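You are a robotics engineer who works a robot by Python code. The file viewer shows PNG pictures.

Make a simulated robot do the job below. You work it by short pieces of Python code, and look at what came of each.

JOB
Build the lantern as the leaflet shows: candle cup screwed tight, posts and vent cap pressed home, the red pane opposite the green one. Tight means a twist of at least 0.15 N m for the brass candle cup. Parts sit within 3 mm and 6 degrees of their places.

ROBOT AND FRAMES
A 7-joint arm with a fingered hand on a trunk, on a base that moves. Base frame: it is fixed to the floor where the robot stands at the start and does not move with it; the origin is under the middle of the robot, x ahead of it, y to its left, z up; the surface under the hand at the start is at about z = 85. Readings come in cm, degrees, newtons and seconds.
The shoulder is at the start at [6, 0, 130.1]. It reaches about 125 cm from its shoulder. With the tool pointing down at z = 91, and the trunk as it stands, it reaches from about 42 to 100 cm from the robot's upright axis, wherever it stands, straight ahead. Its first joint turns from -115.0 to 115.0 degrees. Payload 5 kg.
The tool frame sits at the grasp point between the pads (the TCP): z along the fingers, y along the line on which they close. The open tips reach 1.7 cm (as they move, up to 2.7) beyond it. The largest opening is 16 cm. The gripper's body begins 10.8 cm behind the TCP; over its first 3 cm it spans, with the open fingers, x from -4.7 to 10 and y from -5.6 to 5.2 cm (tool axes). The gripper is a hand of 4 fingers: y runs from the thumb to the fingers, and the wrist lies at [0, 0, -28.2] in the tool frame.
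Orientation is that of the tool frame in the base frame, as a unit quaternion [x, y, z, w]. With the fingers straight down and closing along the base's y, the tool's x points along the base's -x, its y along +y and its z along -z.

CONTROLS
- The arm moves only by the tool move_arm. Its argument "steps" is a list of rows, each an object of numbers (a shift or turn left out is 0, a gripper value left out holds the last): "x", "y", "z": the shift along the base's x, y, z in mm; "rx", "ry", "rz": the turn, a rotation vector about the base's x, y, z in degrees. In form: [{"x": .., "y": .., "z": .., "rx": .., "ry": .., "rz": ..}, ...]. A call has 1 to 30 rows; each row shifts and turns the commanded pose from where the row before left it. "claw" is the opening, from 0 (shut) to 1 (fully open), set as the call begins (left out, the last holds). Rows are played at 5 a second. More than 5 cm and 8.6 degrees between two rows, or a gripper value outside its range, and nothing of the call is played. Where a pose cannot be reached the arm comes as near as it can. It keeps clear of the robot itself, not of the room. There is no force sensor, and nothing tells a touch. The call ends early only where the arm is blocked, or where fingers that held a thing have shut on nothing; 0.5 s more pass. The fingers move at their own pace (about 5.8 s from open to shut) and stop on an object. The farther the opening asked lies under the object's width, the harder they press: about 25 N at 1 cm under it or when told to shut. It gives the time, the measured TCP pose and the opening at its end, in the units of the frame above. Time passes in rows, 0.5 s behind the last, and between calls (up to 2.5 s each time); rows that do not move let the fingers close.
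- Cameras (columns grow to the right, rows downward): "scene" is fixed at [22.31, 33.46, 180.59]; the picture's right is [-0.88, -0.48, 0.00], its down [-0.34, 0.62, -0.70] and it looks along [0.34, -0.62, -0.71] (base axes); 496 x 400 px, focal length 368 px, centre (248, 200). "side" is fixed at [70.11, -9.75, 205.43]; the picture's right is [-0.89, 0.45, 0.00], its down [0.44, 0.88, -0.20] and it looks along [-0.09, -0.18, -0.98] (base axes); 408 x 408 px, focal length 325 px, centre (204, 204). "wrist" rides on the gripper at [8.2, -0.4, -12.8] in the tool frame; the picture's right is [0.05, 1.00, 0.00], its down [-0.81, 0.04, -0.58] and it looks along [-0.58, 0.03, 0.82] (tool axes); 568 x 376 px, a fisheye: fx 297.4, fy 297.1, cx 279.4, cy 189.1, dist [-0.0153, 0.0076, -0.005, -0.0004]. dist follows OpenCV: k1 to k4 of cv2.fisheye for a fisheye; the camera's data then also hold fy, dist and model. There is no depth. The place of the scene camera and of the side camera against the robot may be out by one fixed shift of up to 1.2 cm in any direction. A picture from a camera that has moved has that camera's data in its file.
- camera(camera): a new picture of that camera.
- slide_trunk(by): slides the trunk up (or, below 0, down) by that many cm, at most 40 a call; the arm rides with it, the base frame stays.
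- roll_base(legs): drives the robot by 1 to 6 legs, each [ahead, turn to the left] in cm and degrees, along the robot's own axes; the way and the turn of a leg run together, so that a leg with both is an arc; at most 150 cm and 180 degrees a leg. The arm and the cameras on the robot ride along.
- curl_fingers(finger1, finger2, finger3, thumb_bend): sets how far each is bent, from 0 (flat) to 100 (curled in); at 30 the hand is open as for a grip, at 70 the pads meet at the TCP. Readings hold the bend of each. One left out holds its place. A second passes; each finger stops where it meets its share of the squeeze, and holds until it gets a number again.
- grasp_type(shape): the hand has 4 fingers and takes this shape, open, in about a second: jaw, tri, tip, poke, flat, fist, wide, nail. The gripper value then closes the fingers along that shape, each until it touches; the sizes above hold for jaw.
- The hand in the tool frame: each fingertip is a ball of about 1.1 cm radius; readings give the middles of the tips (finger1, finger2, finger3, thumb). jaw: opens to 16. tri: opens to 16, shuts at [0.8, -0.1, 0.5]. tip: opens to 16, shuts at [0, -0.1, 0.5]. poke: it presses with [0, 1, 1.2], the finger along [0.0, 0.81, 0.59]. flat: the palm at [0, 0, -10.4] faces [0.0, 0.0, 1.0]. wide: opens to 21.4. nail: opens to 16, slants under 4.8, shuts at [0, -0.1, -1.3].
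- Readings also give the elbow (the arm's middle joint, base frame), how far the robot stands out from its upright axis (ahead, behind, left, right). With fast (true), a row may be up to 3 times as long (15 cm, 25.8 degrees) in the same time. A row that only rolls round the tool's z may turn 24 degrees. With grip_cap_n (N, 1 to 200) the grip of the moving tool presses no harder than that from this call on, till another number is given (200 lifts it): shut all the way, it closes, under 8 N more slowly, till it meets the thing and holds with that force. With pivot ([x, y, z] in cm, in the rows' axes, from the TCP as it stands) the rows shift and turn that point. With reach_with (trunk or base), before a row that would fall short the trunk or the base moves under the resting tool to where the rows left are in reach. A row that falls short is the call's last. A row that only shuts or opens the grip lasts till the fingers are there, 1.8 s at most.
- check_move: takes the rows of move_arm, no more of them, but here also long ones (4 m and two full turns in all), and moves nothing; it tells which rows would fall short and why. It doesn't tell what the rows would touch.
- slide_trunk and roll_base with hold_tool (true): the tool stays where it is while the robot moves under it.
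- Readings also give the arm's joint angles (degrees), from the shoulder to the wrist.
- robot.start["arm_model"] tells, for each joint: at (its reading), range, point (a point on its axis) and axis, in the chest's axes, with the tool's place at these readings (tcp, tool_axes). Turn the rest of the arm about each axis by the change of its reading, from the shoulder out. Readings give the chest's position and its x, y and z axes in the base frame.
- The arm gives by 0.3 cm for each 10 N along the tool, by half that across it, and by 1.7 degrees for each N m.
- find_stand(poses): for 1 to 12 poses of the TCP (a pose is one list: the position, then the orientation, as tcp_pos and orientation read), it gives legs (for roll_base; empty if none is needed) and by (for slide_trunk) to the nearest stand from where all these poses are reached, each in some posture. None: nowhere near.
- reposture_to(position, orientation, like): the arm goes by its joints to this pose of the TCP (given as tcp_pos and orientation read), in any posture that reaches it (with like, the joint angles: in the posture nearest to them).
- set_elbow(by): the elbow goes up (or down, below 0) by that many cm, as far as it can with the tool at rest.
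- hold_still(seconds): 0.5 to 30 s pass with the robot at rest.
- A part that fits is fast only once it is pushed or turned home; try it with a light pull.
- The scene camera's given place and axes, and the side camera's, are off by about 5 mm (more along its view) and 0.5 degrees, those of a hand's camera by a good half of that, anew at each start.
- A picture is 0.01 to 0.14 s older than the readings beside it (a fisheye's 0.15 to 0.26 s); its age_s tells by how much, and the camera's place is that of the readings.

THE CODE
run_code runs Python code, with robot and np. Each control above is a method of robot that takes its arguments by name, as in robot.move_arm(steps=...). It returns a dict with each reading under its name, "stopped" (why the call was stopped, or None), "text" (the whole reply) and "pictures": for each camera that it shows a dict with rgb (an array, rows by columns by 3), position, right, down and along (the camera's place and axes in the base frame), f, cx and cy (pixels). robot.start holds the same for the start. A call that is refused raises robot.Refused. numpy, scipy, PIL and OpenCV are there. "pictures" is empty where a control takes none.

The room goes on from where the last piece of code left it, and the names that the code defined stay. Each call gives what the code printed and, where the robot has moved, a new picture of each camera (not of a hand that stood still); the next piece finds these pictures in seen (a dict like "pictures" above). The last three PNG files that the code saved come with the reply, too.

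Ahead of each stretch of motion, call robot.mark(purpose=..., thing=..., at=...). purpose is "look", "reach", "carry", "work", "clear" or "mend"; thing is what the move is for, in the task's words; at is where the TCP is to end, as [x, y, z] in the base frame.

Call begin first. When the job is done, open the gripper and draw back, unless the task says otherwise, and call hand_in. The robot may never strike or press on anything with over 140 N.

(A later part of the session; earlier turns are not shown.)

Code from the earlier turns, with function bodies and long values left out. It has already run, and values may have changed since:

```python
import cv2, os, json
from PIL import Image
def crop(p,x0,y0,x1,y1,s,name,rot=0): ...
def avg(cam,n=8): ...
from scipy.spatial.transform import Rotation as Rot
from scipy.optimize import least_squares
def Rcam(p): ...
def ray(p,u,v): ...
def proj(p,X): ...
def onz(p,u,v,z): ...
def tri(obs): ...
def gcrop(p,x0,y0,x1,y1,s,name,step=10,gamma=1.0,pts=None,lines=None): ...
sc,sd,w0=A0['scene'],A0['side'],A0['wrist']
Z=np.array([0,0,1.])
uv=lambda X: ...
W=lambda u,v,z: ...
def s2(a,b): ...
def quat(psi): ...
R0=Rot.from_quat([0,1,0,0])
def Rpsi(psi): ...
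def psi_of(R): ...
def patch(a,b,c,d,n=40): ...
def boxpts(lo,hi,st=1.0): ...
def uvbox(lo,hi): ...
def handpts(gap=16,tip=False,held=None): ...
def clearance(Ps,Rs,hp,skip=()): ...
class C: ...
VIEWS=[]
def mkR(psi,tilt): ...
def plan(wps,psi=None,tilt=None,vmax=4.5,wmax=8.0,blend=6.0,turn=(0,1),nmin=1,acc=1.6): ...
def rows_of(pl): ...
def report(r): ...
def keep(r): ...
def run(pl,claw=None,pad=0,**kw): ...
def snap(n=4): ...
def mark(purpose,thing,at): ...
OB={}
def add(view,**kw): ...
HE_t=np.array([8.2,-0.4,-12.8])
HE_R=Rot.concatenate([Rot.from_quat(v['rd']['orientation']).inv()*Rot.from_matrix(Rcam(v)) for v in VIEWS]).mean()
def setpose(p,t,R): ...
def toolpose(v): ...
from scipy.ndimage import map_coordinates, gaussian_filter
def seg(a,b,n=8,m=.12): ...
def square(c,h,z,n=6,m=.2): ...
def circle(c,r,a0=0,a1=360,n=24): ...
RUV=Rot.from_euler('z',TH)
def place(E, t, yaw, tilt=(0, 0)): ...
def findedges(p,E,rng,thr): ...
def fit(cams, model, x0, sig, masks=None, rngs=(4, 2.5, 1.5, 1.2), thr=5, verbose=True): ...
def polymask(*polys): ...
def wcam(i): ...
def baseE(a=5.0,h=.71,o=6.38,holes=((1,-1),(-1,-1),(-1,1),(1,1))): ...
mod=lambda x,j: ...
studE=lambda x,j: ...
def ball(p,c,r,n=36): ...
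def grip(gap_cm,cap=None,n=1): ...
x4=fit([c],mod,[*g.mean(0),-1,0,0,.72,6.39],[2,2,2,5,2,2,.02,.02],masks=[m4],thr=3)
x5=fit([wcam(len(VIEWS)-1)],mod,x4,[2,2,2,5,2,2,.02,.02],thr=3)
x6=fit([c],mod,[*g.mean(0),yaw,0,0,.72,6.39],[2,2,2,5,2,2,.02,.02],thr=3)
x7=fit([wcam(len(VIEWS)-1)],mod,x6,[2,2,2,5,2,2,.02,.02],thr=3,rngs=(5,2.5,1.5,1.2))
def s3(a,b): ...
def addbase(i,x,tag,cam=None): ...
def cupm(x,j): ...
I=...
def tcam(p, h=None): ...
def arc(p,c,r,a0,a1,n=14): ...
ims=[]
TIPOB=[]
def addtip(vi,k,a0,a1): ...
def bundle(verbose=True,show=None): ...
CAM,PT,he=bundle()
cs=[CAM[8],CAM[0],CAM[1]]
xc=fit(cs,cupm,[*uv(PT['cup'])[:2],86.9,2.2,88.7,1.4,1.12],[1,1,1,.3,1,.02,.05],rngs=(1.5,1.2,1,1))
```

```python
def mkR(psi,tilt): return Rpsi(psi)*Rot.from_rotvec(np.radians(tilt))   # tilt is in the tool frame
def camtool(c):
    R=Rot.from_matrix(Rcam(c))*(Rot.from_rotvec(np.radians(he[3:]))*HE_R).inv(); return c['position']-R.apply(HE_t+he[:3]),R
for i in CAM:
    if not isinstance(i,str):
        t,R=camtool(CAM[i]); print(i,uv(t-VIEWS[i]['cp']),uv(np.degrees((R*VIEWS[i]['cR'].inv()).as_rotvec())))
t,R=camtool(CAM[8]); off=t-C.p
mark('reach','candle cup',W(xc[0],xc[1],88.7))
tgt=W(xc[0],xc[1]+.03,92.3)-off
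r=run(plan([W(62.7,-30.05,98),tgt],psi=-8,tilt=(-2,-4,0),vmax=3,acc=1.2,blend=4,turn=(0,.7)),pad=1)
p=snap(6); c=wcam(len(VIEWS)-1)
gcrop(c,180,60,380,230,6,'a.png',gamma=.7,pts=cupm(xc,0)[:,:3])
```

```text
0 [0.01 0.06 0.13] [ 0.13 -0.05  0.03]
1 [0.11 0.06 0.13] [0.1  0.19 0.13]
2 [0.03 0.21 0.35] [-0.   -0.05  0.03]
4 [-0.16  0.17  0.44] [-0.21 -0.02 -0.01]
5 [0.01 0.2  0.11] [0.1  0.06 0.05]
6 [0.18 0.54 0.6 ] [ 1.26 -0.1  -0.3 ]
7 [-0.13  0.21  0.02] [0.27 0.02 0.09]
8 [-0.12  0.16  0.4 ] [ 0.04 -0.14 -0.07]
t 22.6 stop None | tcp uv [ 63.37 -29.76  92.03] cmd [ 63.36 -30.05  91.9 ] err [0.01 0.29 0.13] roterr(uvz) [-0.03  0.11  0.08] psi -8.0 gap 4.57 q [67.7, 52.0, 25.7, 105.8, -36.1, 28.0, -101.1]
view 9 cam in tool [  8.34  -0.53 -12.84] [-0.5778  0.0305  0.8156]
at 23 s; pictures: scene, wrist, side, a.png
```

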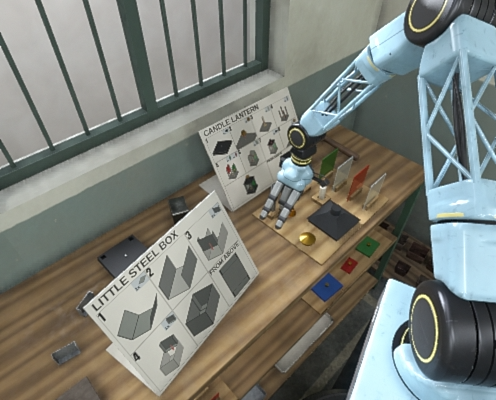

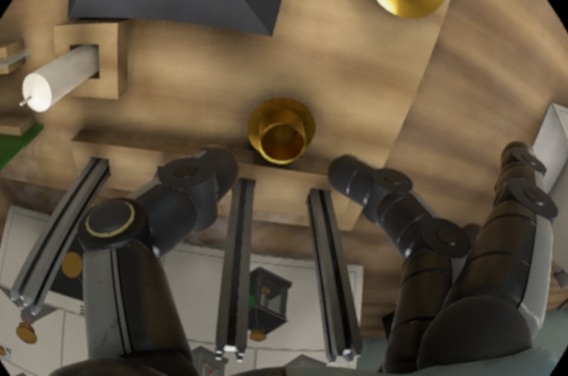

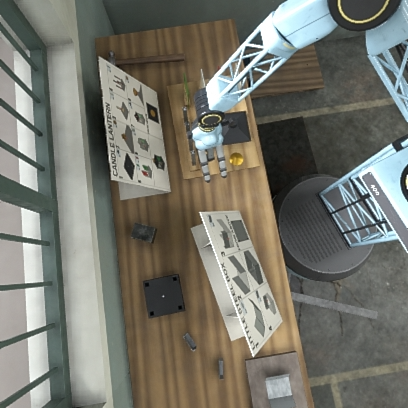

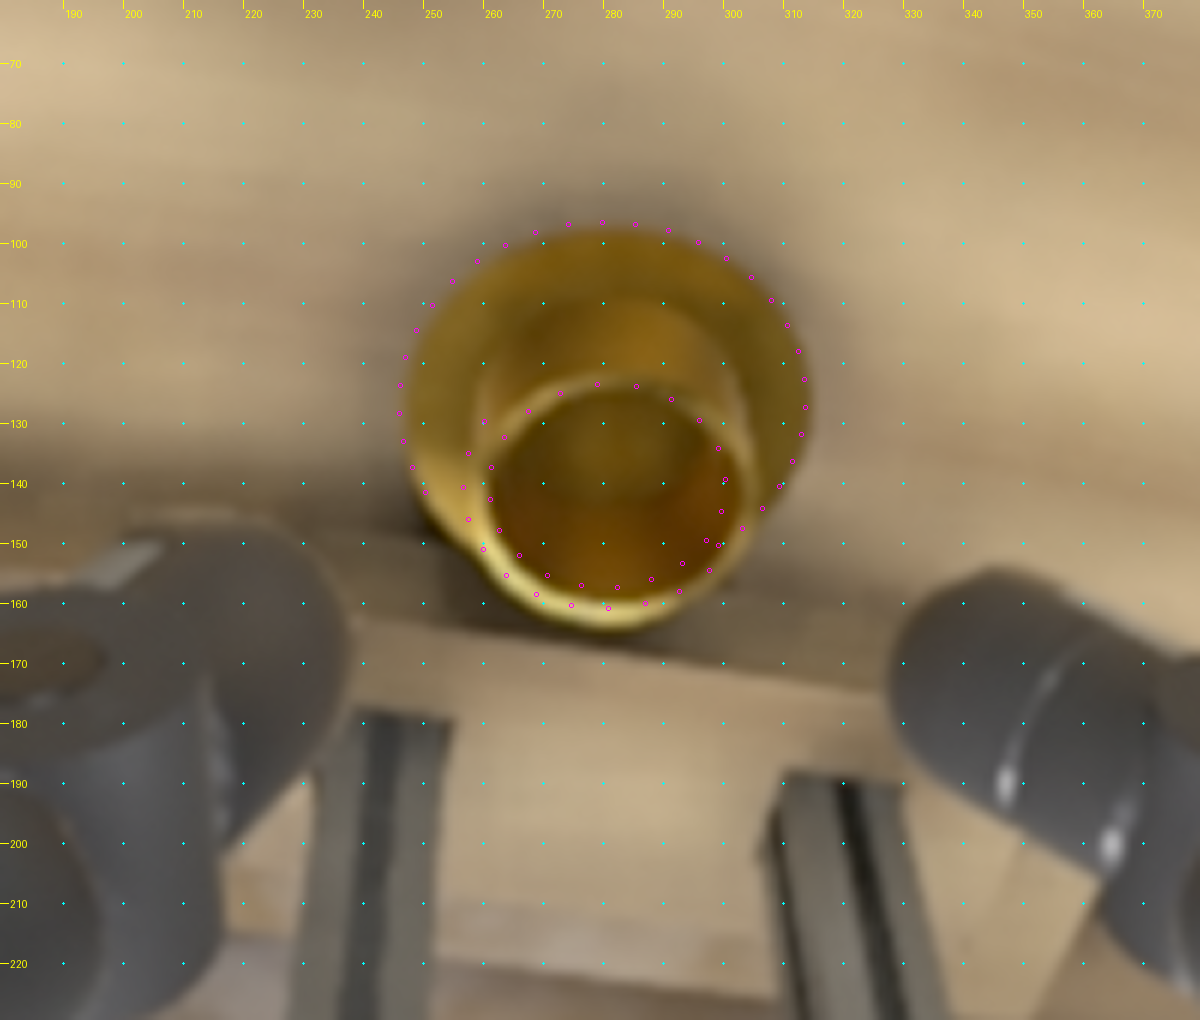

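```python
def cupE(x):  # zf,R,zt,ro,ri
    return np.vstack([circle((0,0,x[0]),x[1],70,310,36),circle((0,0,x[2]),x[4],0,360,30),circle((0,0,x[2]),x[3],-45,50,12),circle((0,0,x[0]),x[3],120,200,8)])
m9=lambda x,j:place(cupE(x[2:7]),[x[0],x[1],0],0)
x9=fit([c],m9,[63.3,-29.86,86.93,2.19,88.8,1.44,1.22],[1,1,.15,.02,1,.1,.1],rngs=(1.5,1.2,1,1))
gcrop(c,230,85,330,175,10,'a.png',gamma=.7,pts=m9(x9,0)[:,:3])
gcrop(c,0,0,400,376,3,'b.png',gamma=.8,pts=[PT[k] for k in('p1','p2','p3','p4','candle','roofBL','roofBR','trayBL')],step=20)
print({k:proj(c,PT[k]).round(1) for k in('p1','p2','p3','p4','candle','roofBL','roofBR','trayBL')})
```

```text
fit [ 63.277 -29.851  86.992   2.198  88.8     1.436   1.238] sd [0.054 0.017 0.108 0.014 0.096 0.012 0.009] n 84 med px 0.21
{'p1': array([341.2, 350.3]), 'p2': array([227.7, 347.1]), 'p3': array([112.4, 325.4]), 'p4': array([ 24.4, 297.6]), 'candle': array([35.7, 91. ]), 'roofBL': array([270.2,  33.9]), 'roofBR': array([69.4, 16.2]), 'trayBL': array([350.5, 228.6])}
at 23 s; pictures: a.png, b.png
```

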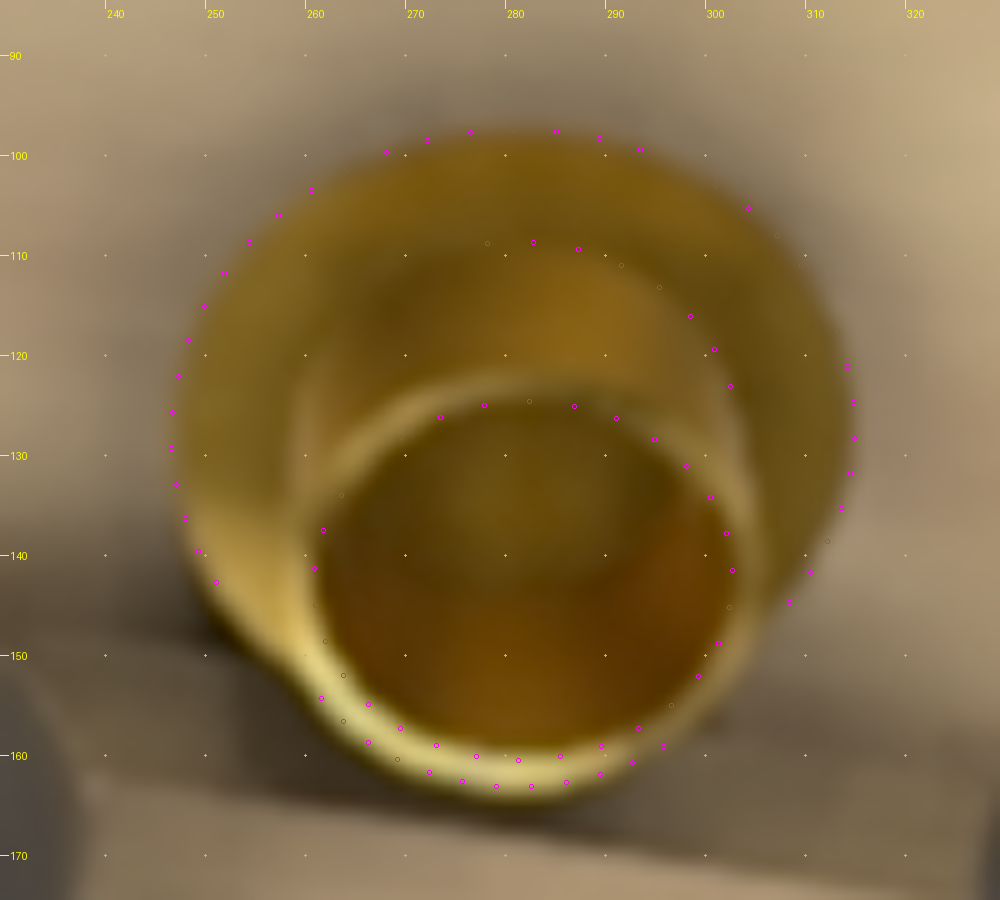

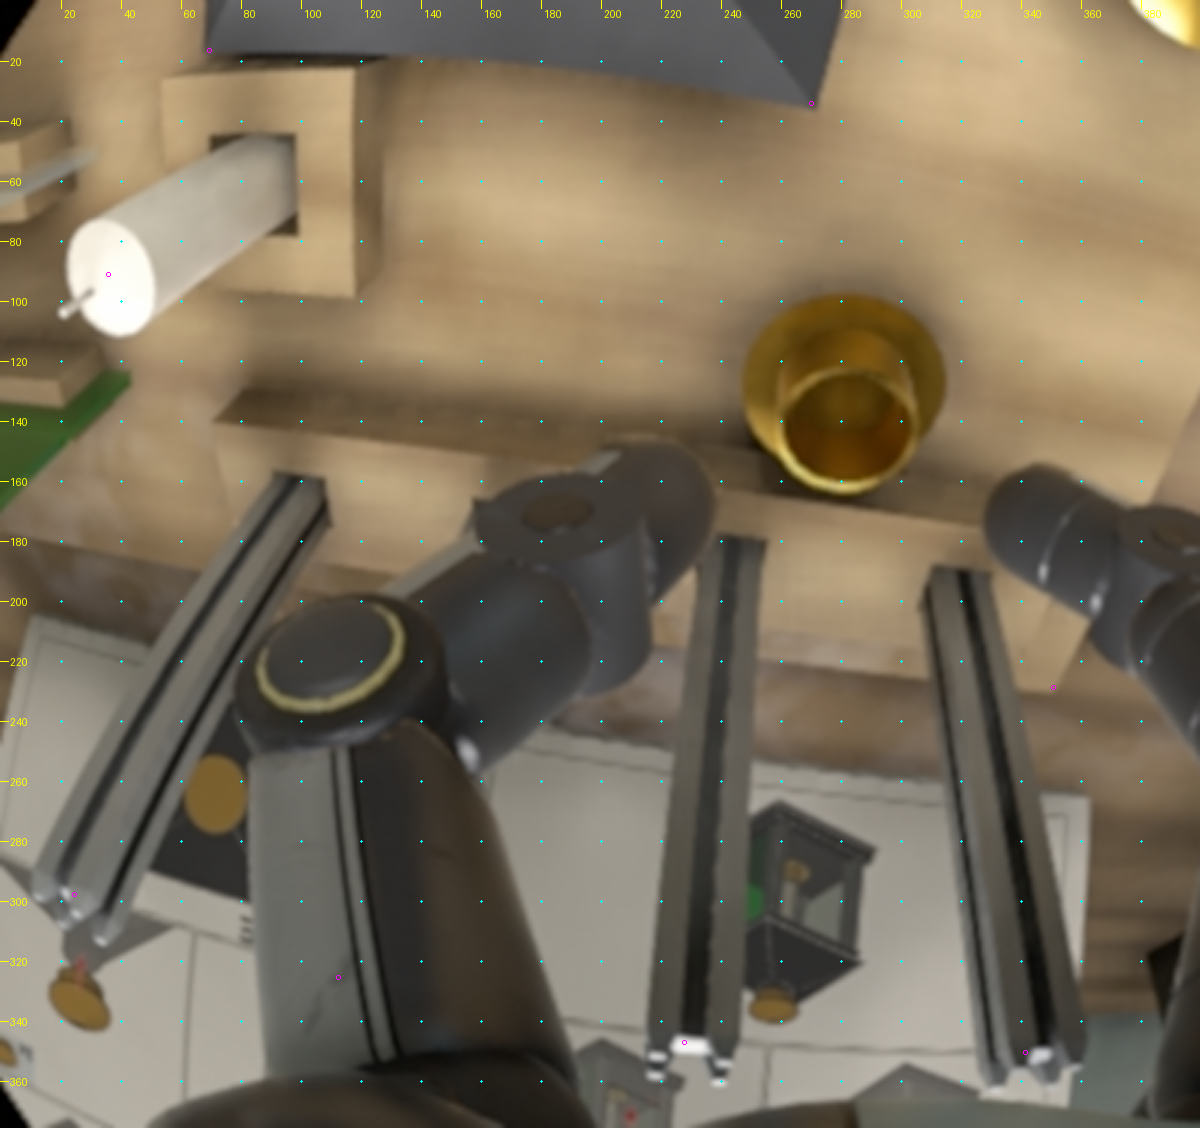

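```python
t,R=camtool(c)
tgt=W(x9[0],x9[1],88.28)-R.apply([0,-.02,.48])
r=run(plan([C.p+tgt-t],vmax=1.5,acc=.9))
r=grip(0,cap=200,n=1)
p=snap(6); c=wcam(len(VIEWS)-1)
def cupE2(x=(0,2.198,1.81,1.45,1.238)):
    return np.vstack([circle((0,0,x[0]),x[1],125,255,26),circle((0,0,x[2]),x[4],0,360,36),circle((0,0,x[2]),x[3],-40,60,12)])
m10=lambda x,j:place(cupE2(),x[:3],0,x[3:5])
x10=fit([c],m10,[x9[0],x9[1],87,0,0],[1,1,1,5,5],rngs=(2,1.2,1,1))
t,R=camtool(c); print('cup rim-0.5 in tool',R.inv().apply(W(x10[0],x10[1],x10[2]+1.3)-t))
gcrop(c,200,100,370,230,7,'a.png',gamma=.7,pts=m10(x10,0)[:,:3])
```

```text
t 23.7 stop None | tcp uv [ 63.25 -29.85  88.89] cmd [ 63.28 -30.07  88.61] err [-0.03  0.22  0.28] roterr(uvz) [ 0.14 -0.08  0.08] psi -8.0 gap 4.57 q [66.5, 54.7, 23.8, 105.0, -37.3, 25.7, -100.3]
t 25.4 stop None | tcp uv [ 63.25 -29.82  88.88] cmd [ 63.28 -30.07  88.61] err [-0.03  0.24  0.27] roterr(uvz) [ 0.14 -0.08  0.08] psi -8.0 gap 2.47 q [66.5, 54.7, 23.8, 105.0, -37.3, 25.6, -100.3]
bend [12.0, 65.0, 13.0, 64.0] tips [[2.96, 11.18, -0.5], [-0.02, 2.18, 0.54], [-3.0, 11.07, -0.35], [0.0, -2.41, 0.45]]
view 10 cam in tool [  8.27  -0.37 -12.92] [-0.5752  0.0301  0.8175]
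fit [ 63.65  -29.611  86.582   6.439   0.368] sd [0.019 0.016 0.028 0.534 0.501] n 50 med px 0.31
cup rim-0.5 in tool [-0.39659784  0.09136304  1.08588345]
at 25 s; pictures: scene, wrist, side, a.png
```

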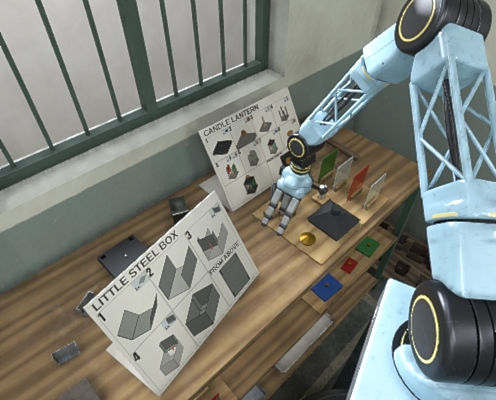

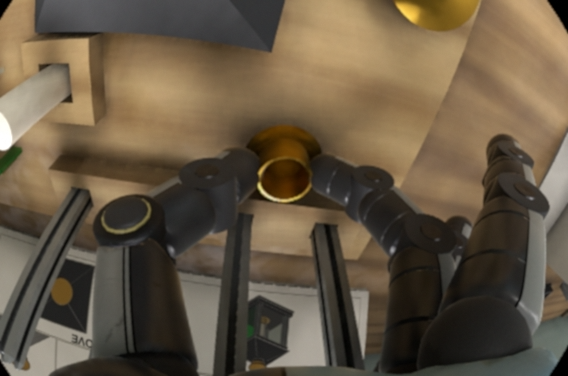

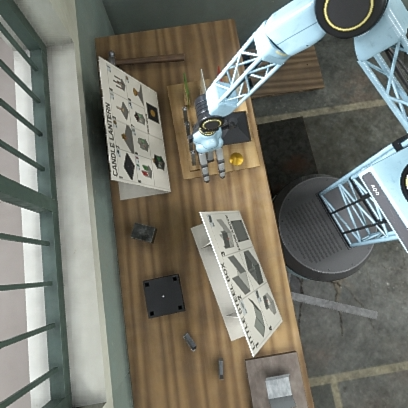

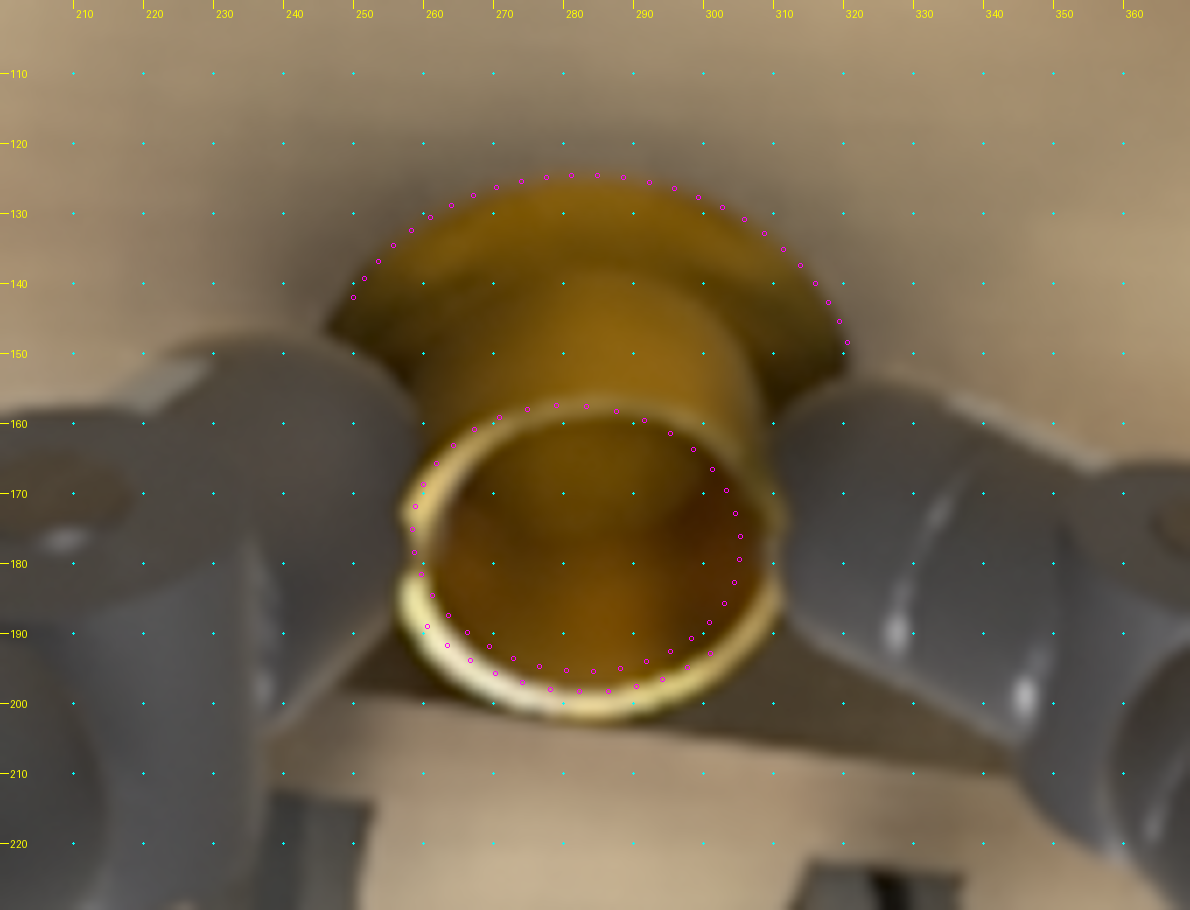

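```python
from scipy.ndimage import spline_filter
def pol(E,s): return np.hstack([E[:,:6],np.full((len(E),1),s)])
def place(E,t,yaw,tilt=(0,0)):
    R=RUV*Rot.from_rotvec(np.radians([*tilt,0]))*Rot.from_euler('z',yaw,degrees=True)
    return np.hstack([R.apply(E[:,:3])+W(*t),R.apply(E[:,3:6]),E[:,6:]])
def findedges(p,E,rng,thr):
    q=proj(p,E[:,:3]); t=proj(p,E[:,:3]+.01*E[:,3:6])-q; t/=np.linalg.norm(t,axis=1)[:,None]; n=np.stack([-t[:,1],t[:,0]],1)
    s=np.arange(-rng-1,rng+1.01,.1); xy=q[:,None]+s[None,:,None]*n[:,None]
    if 'spl' not in p: p['spl']=[spline_filter(gaussian_filter(p['rgbf'][...,c],.5)) for c in range(3)]
    pr=np.stack([sum(map_coordinates(p['spl'][c],[xy[...,1]+k*t[:,1:2],xy[...,0]+k*t[:,0:1]],order=3,prefilter=False,mode='nearest') for k in(-1,0,1))/3 for c in range(3)],-1)
    d=pr[:,10:]-pr[:,:-10]; g=np.linalg.norm(d,axis=-1)
    if E.shape[1]>6: g=np.where(E[:,6:7]*d.sum(-1)<0,0,g)    # +1: brighter outside a counter-clockwise outline
    ss=s[5:-5]; i=g.argmax(1); gm=g.max(1)
    ok=(gm>thr)&(np.abs(ss[i])<rng+.3)&(q[:,0]>3)&(q[:,1]>3)&(q[:,0]<p['rgb'].shape[1]-4)&(q[:,1]<p['rgb'].shape[0]-4)
    return q+ss[i][:,None]*n,n,ok,gm
def cupE2(x,a0=125,a1=255):
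    return np.vstack([pol(circle((0,0,0),x[0],a0,a1,26),0),pol(circle((0,0,x[1]),x[3],0,360,36),1),pol(circle((0,0,x[1]),x[2],0,360,36),-1)])
c9,c10=wcam(9),wcam(10)
def mj(x,j):
    if j==0: return place(cupE2(x[6:10],70,310),x[:3],0)
    if j==1: return place(cupE2(x[6:10]),x[:3]+x[3:6],0,x[10:12])
    if j==2: return place(cupE2(x[6:10],50,310),x[:3]+x[12:15],0)
xj=fit([c9,c10,CAM[8]],mj,[63.28,-29.85,87,0,0,0,2.2,1.8,1.48,1.22,0,0,0,0,0],[1,1,1,.1,.1,.08,.1,.3,.1,.1,1,1,.08,.08,.08],rngs=(2,1.5,1,1))
CUPD=xj[6:10]
t,R=camtool(c10); print('cup rim in tool',R.inv().apply(W(*(xj[:3]+xj[3:6]))+Z*CUPD[1]-t))
gcrop(c10,200,100,370,230,7,'a.png',gamma=.7,pts=mj(xj,1)[:,:3])
```

```text
fit [ 63.075 -29.912  87.378   0.126   0.06    0.1     2.15    1.775   1.409   1.202  -0.833  -1.543   0.02   -0.051   0.008] sd [0.066 0.02  0.132 0.018 0.01  0.035 0.016 0.022 0.011 0.01  0.271 0.281 0.024 0.009 0.077] n 262 med px 0.19
cup rim in tool [-0.01080523 -0.01543292 -0.32039434]
at 25 s; pictures: a.png
```

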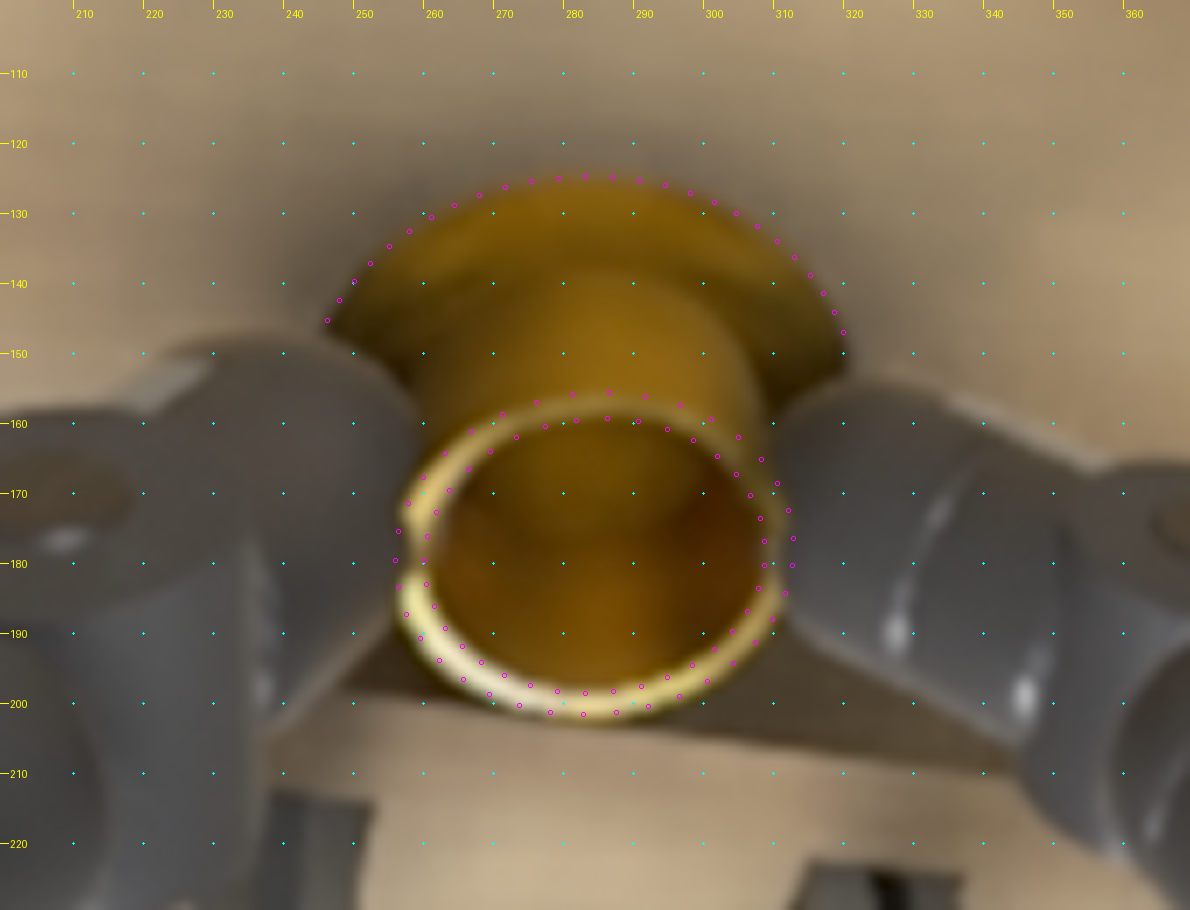

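```python
def best_path(mk,cands,hp,want=4.0,skip=(),**kw):
    out=[]
    for cnd in cands:
        wps=mk(*cnd); pl=plan(wps,**kw); cl=clearance(pl['Ps'][2:],pl['Rs'][2:],hp,skip)
        L=np.linalg.norm(np.diff(np.vstack([C.p,pl['Ps']]),axis=0),axis=1).sum()
        out.append((L+15*max(0,want-min(cl.values())),cnd,cl,pl))
    out.sort(key=lambda a:a[0]); print('via',out[0][1],'rows',len(out[0][3]['Ps']),out[0][2]); return out[0][3],out[0][2]
import itertools
BASE=np.r_[np.mean([uv(PT['C%d'%k]) for k in range(4)],0),2.55,0,0,.715,6.388]; print(BASE)
u0,v0,z0=uv(C.p)
hp=handpts(6,tip=True,held=((-2.2,-2.2,0),(2.2,2.2,3.3)))
mk=lambda u,v,z:[W(u0-1,v0,105.5),W(u,v,z),W(BASE[0],BASE[1]-6,100),W(BASE[0],BASE[1]-.2,94.5)]
pl,cl=best_path(mk,list(itertools.product((79,82,85),(-18,-13,-8),(107,110,113))),hp,skip=('posts','candle','chimney','endpiece'),psi=85,blend=[6,14,6],turn=(.3,.95))
print(clearance(pl['Ps'],pl['Rs'],boxpts((-2.2,-2.2,0),(2.2,2.2,3.3))),clearance(pl['Ps'][6:],pl['Rs'][6:],hp))
print(np.array([np.r_[uv(q),a] for q,a in zip(pl['Ps'],pl['psis'])]).round(1))
print(robot.check_move(steps=rows_of(pl))['text'])
```

```text
[85.795  20.3825 86.84    2.55    0.      0.      0.715   6.388 ]
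via (85, -18, 113) rows 21 {'steel leaflet': 2.3, 'lantern leaflet': 2.3, 'wall': 6.8, 'window': 14.9, 'box': 9.5, 'panes': 12.8}
{'steel leaflet': 14.3, 'lantern leaflet': 4.8, 'wall': 12.0, 'window': 20.9, 'box': 9.5, 'endpiece': 11.2, 'posts': 1.2, 'panes': 16.4, 'candle': 9.6, 'chimney': 9.7} {'steel leaflet': 2.3, 'lantern leaflet': 2.3, 'wall': 6.8, 'window': 14.9, 'box': 9.5, 'endpiece': 9.8, 'posts': 5.2, 'panes': 19.1, 'candle': 17.8, 'chimney': 20.7}
[[ 63.2 -30.1  89.4  -8. ]
 [ 63.1 -30.1  91.8  -8. ]
 [ 62.9 -30.1  95.8  -8. ]
 [ 62.6 -30.1 100.2  -8. ]
 [ 63.7 -29.4 104.5  -8. ]
 [ 66.8 -27.6 107.   -8. ]
 [ 70.6 -25.6 108.3  -6.9]
 [ 74.4 -23.6 109.5   1. ]
 [ 78.  -21.1 110.4   8.8]
 [ 81.1 -17.9 110.8  16.7]
 [ 83.4 -14.1 110.5  24.5]
 [ 84.7 -10.  109.5  32.4]
 [ 85.3  -5.8 108.1  40.3]
 [ 85.4  -1.6 106.4  48.1]
 [ 85.5   2.6 104.8  56. ]
 [ 85.6   6.7 103.1  63.9]
 [ 85.7  10.8 101.3  71.7]
 [ 85.8  14.7  99.1  79.6]
 [ 85.8  17.9  96.7  85. ]
 [ 85.8  19.6  95.   85. ]
 [ 85.8  20.2  94.5  85. ]]
every row is in reach
fingertips at the last pose, as now bent (base frame): [[76.5, -9.2, 95.3], [85.7, -6.9, 94.1], [77.1, -3.2, 95.5], [90.3, -7.3, 94.1]]
at 25 s; pictures: scene, wrist, side
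```

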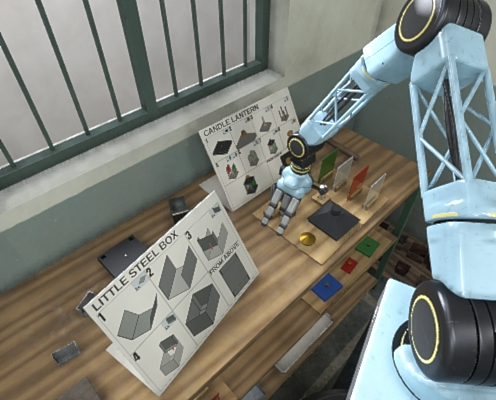

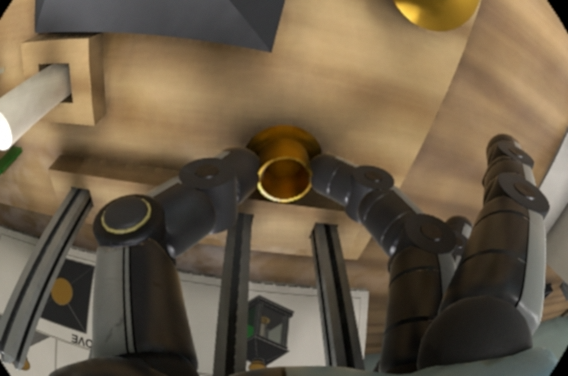

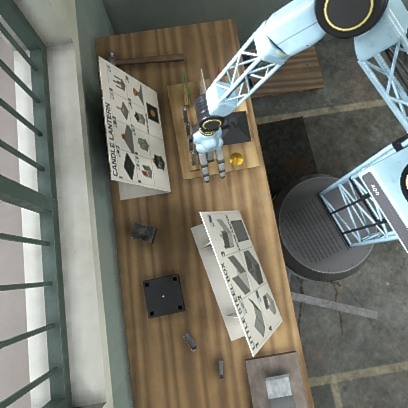

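```python
mk=lambda u,v,z:[W(u0-1.2,v0,107.5),W(u,v,z),W(BASE[0],BASE[1]-5,102),W(BASE[0],BASE[1]-.2,94.5)]
pl,cl=best_path(mk,list(itertools.product((82,85,88),(-18,-13,-8),(114,117,120))),hp,skip=('posts','candle','chimney','endpiece'),psi=85,blend=[7,14,7],turn=(.3,.97))
print(clearance(pl['Ps'][3:],pl['Rs'][3:],boxpts((-2.2,-2.2,0),(2.2,2.2,3.3)))['posts'])
assert min(cl.values())>3.4
mark('carry','candle cup',W(BASE[0],BASE[1],90.5))
r=run(pl,pad=1); print(r['fingertips']); print([l for l in r['text'].split('\n') if 'allow' in l])
p=snap(6); iv=len(VIEWS)-1; c=wcam(iv)
gcrop(c,120,0,450,260,3.8,'a.png',gamma=.6,pts=mod(BASE,0)[:,:3],step=20)
```

```text
via (88, -8, 120) rows 23 {'steel leaflet': 4.7, 'lantern leaflet': 6.7, 'wall': 6.8, 'window': 14.4, 'box': 13.0, 'panes': 12.7}
1.9
t 30.7 stop None | tcp uv [85.81 20.49 94.76] cmd [85.79 20.18 94.5 ] err [0.01 0.31 0.26] roterr(uvz) [ 0.34  0.14 -0.19] psi 85.0 gap 2.47 q [30.0, 71.5, 47.8, 70.1, -48.8, 60.7, -154.1]
[[2.97, 9.58, 0.61], [0.03, 2.13, 0.6], [-3.0, 10.03, 0.31], [0.0, -2.41, 0.45]]
["joints allow a turn about the tool's z of: [360.0, -20.0]"]
view 11 cam in tool [  8.17  -0.47 -12.8 ] [-0.5765  0.028   0.8166]
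at 31 s; pictures: scene, wrist, side, a.png
```

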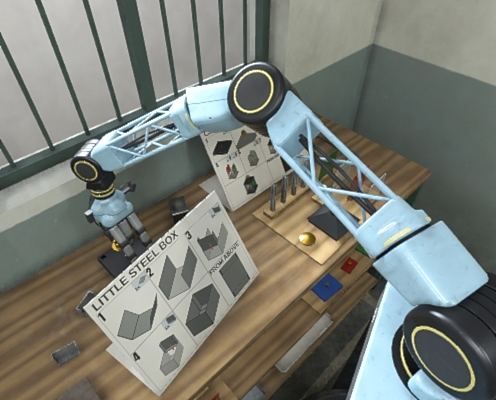

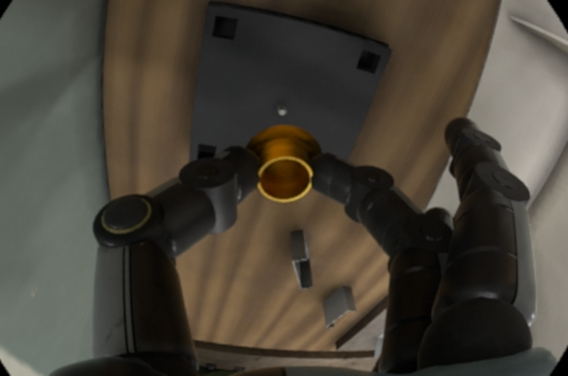

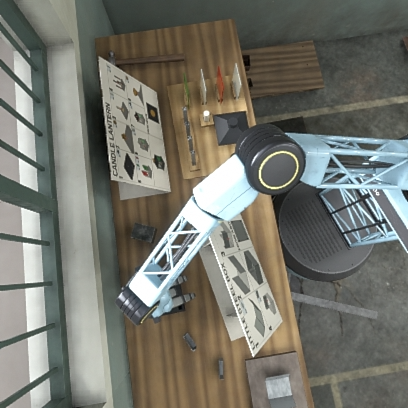

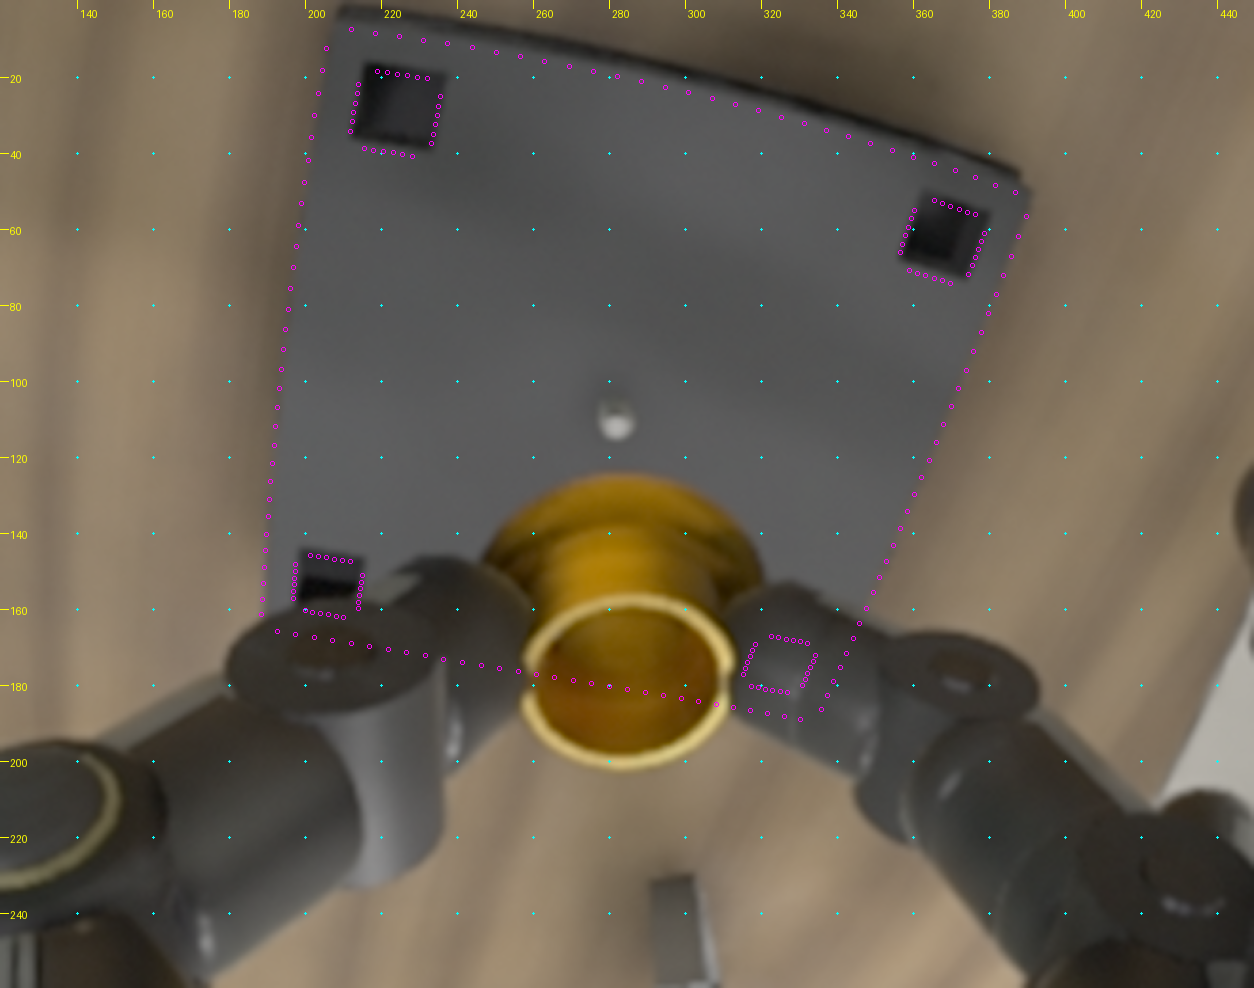

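```python
def baseE(a=5.0,h=.715,o=6.388,holes=((1,-1),(-1,-1),(-1,1),(1,1))):
    return np.vstack([pol(square((0,0),o,0,30,.03),1)]+[pol(square((a*i,a*j),h,0),1) for i,j in holes])
def handmask(iv):
    p=tcam(VIEWS[iv]); T=np.array(VIEWS[iv]['rd']['fingertips']); m=np.zeros((376,568),np.uint8)
    for k,tp in enumerate(T):
        s=-1 if k==3 else 1; b=np.array([tp[0],s*4.3,-10.5]); kn=np.array([tp[0],s*max(6.3,abs(tp[1])*.45+4.6),-4.2 if k==3 else -4.4])
        for a,e in((tp,kn),(kn,b)):
            for f in np.linspace(0,1,14):
                X=a+(e-a)*f; rr=(1.45 if k==3 else 1.15)+(.55*min(1,3*f) if a is tp else .6)
                cv2.fillPoly(m,[proj(p,ball(p,X,rr,16)[:,:3]).astype(np.int32)],1)
    return m>0
def hullmask(c,X,grow=3):
    m=np.zeros((376,568),np.uint8); q=proj(c,X).astype(np.int32)
    for a in q: cv2.circle(m,tuple(int(b) for b in a),grow,1,-1)
    return m>0
def fitbase(iv,extra=None,x0=None,holes=((1,-1),(-1,-1),(-1,1),(1,1)),tsig=.25,verbose=True,rngs=(4,2.5,1.5,1.2)):
    c=wcam(iv); x0=BASE if x0 is None else x0; E=baseE(holes=holes)
    Ew=place(E,x0[:3],x0[3]); nrm=np.cross(Ew[:,3:6],Z); facing=((c['position']-Ew[:,:3])*nrm).sum(1)>-1.5
    facing[120:]=False; E=E[~facing]
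    m=handmask(iv)
    if extra is not None: m=m|extra
    f=lambda x,j:place(E,x[:3],x[3],x[4:6])
    x=fit([c],f,[*x0[:4],0,0],[2,2,2,5,tsig,tsig],masks=[m],thr=3,verbose=verbose,rngs=rngs); fitbase.pts=f(x,0)[fit.D[0][2],:3]; return x
cupmask=polymask([(240,118),(326,118),(326,210),(240,210)])
xb=fitbase(iv,cupmask)
addbase(iv,xb,'C')
def fitcup(iv,x0,sig=(.3,.3,.05,3,3)):  # in the tool frame: rim centre and tilt
    p=tcam(VIEWS[iv]); E0=cupE2(CUPD,130,230); E0[:,2]-=CUPD[1]
    def f(x,j):
        R=Rot.from_rotvec(np.radians([x[3],x[4],0]))*R0
        return np.hstack([R.apply(E0[:,:3])+x[:3],R.apply(E0[:,3:6]),E0[:,6:]])
    x=fit([p],f,x0,sig,rngs=(2,1.5,1,1),masks=[polymask([(250,170),(266,170),(266,186),(250,186)],[(303,170),(318,170),(318,187),(303,187)])]); return x
k10=fitcup(10,[-.03,0,-.27,2,4]); k11=fitcup(iv,[-.03,0,-.27,2,4])
CAM,PT,he=bundle(show=['C0','C1','C2','C3'])
xb=fitbase(iv,cupmask); k11=fitcup(iv,[-.03,0,-.27,2,4]); k10=fitcup(10,[-.03,0,-.27,2,4])
```

```text
fit [85.787 20.24  86.861  2.46   0.318 -0.14 ] sd [0.006 0.005 0.018 0.047 0.181 0.194] n 94 med px 0.11
fit [ 0.029  0.016 -0.314  3.008  2.546] sd [0.009 0.005 0.015 0.374 0.234] n 78 med px 0.11
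fit [ 0.032  0.02  -0.319  3.58   2.418] sd [0.01  0.005 0.016 0.335 0.229] n 79 med px 0.2
rms 0.51 [0, 1, 2, 4, 5, 6, 7, 8, 11]
[[ 0.38  0.27 -0.48  0.35  0.06 -0.23]
 [ 0.32  1.49 -0.25 -0.17 -0.31 -0.39]
 [-0.08 -0.24  0.28  0.21 -0.18 -0.08]
 [ 0.04  0.02 -0.05  0.02 -0.    0.03]
 [-0.03 -0.18  0.02 -0.03  0.02 -0.01]
 [-0.    0.03  0.01  0.01 -0.   -0.01]
 [-0.01 -0.03 -0.04 -0.   -0.01  0.01]
 [ 0.01  0.03  0.04 -0.   -0.03 -0.01]
 [-0.05 -0.05  0.02 -0.01 -0.03 -0.04]
 [ 0.02 -0.01 -0.   -0.01 -0.02  0.03]
 [-0.02  0.06  0.02 -0.03  0.04 -0.01]
 [ 0.03  0.07 -0.01  0.    0.    0.01]]
he sd [0.04 0.06 0.05 0.15 0.12 0.12]
C0 [91.01 15.56 86.84] [0.06 0.06 0.07]
C1 [81.03 15.11 86.84] [0.06 0.06 0.07]
C2 [80.59 25.11 86.84] [0.06 0.06 0.07]
C3 [90.58 25.55 86.84] [0.06 0.06 0.07]
fit [85.79  20.251 86.868  2.465  0.436 -0.247] sd [0.006 0.005 0.018 0.046 0.181 0.192] n 92 med px 0.1
fit [ 0.025  0.012 -0.313  3.628  2.381] sd [0.01  0.005 0.016 0.332 0.227] n 79 med px 0.19
fit [ 0.021  0.007 -0.31   3.012  2.54 ] sd [0.009 0.005 0.015 0.372 0.236] n 78 med px 0.11
at 31 s; pictures: none, as the robot has not moved
```

```python
BASE[:4]=[85.80,20.32,86.85,2.5]
def cup_pts(k):  # rim and foot centre in the tool frame
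    up=Rot.from_rotvec(np.radians([k[3]-.8,k[4]+1.1,0])).apply([0,0,-1]); return k[:3],k[:3]-3.5*up
def cupstate(n=4):
    p=snap(n); iv=len(VIEWS)-1; xb=fitbase(iv,cupmask,rngs=(5,2.5,1.5,1.2)); k=fitcup(iv,cupstate.k,(.3,.3,.1,3,3)); cupstate.k=k
    t,R=camtool(wcam(iv)); rim,foot=cup_pts(k)
    print('rim-stud',(uv(t+R.apply(rim))-xb[:3]).round(2),'foot-stud',(uv(t+R.apply(foot))-xb[:3]).round(2),'| tool(by base)-cmd',(uv(t-C.p)+BASE[:3]-xb[:3]).round(2),'base yaw',xb[3].round(2),'tips',C.last['fingertips'])
    return xb,k,t,R
cupstate.k=k11
t,R=camtool(wcam(iv)); rim,foot=cup_pts(k11); print(foot,uv(t+R.apply(foot)),uv(t+R.apply(rim)))
d=W(xb[0],xb[1],xb[2]+1.0)-(t+R.apply(foot))
r=run(plan([C.p+d*np.array([1,1,.5]),C.p+d],vmax=1.5,acc=.8,blend=1),pad=1)
xb,k,t,R=cupstate()
```

```text
[ 0.23718698 -0.16102623  3.17608815] [85.9  20.53 91.57] [85.86 20.47 95.07]
t 31.9 stop None | tcp uv [85.6  20.26 90.78] cmd [85.69 19.9  90.79] err [-0.09  0.36 -0.01] roterr(uvz) [ 0.34  0.14 -0.19] psi 85.0 gap 2.47 q [29.6, 73.9, 46.3, 69.7, -49.6, 58.3, -154.2]
view 12 cam in tool [  8.29  -0.46 -13.02] [-0.5757  0.0306  0.8171]
fit [85.686 20.345 86.67   2.53  -0.29  -0.421] sd [0.005 0.005 0.011 0.053 0.069 0.163] n 103 med px 0.19
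fit [ 0.072  0.008 -0.389  3.615  2.971] sd [0.011 0.005 0.018 0.358 0.227] n 79 med px 0.2
rim-stud [-0.02 -0.22  4.6 ] foot-stud [ 0.02 -0.19  1.1 ] | tool(by base)-cmd [0.06 0.29 0.27] base yaw 2.53 tips [[2.97, 9.58, 0.61], [0.03, 2.13, 0.6], [-3.0, 10.03, 0.31], [0.0, -2.41, 0.45]]
at 32 s; pictures: scene, wrist, side
```

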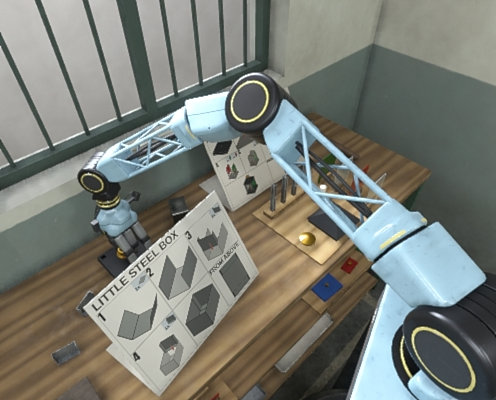

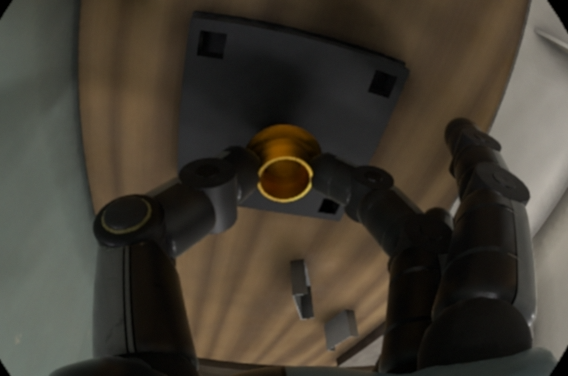

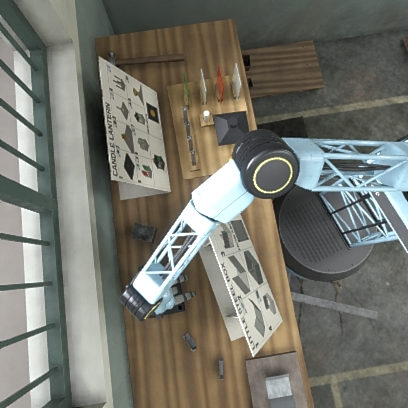

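```python
r=run(plan([C.p+W(-.02,.11,-.2),C.p+W(-.02,.11,-.8)],vmax=.4,acc=.4,blend=.1),pad=1)
cupstate.k=k11; xb,k,t,R=cupstate()
gcrop(wcam(len(VIEWS)-1),160,0,430,230,4.5,'a.png',gamma=.6,pts=fitbase.pts,step=20)
```

```text
t 33.1 stop None | tcp uv [85.6  20.25 90.24] cmd [85.67 20.01 89.99] err [-0.07  0.24  0.25] roterr(uvz) [ 0.24  0.2  -0.19] psi 85.0 gap 2.47 q [29.3, 74.4, 46.1, 69.2, -49.7, 58.1, -154.3]
view 13 cam in tool [  8.21  -0.58 -12.79] [-0.5756  0.0294  0.8172]
fit [85.681 20.34  86.611  2.608 -0.26  -0.052] sd [0.005 0.005 0.008 0.046 0.056 0.129] n 110 med px 0.11
fit [ 0.086  0.017 -0.423  3.952  4.205] sd [0.01  0.005 0.016 0.348 0.217] n 79 med px 0.19
rim-stud [ 0.04 -0.19  4.03] foot-stud [ 0.11 -0.24  0.54] | tool(by base)-cmd [0.14 0.23 0.47] base yaw 2.61 tips [[2.97, 9.58, 0.61], [0.03, 2.13, 0.6], [-3.0, 10.03, 0.31], [0.0, -2.41, 0.45]]
at 33 s; pictures: scene, wrist, side, a.png
```

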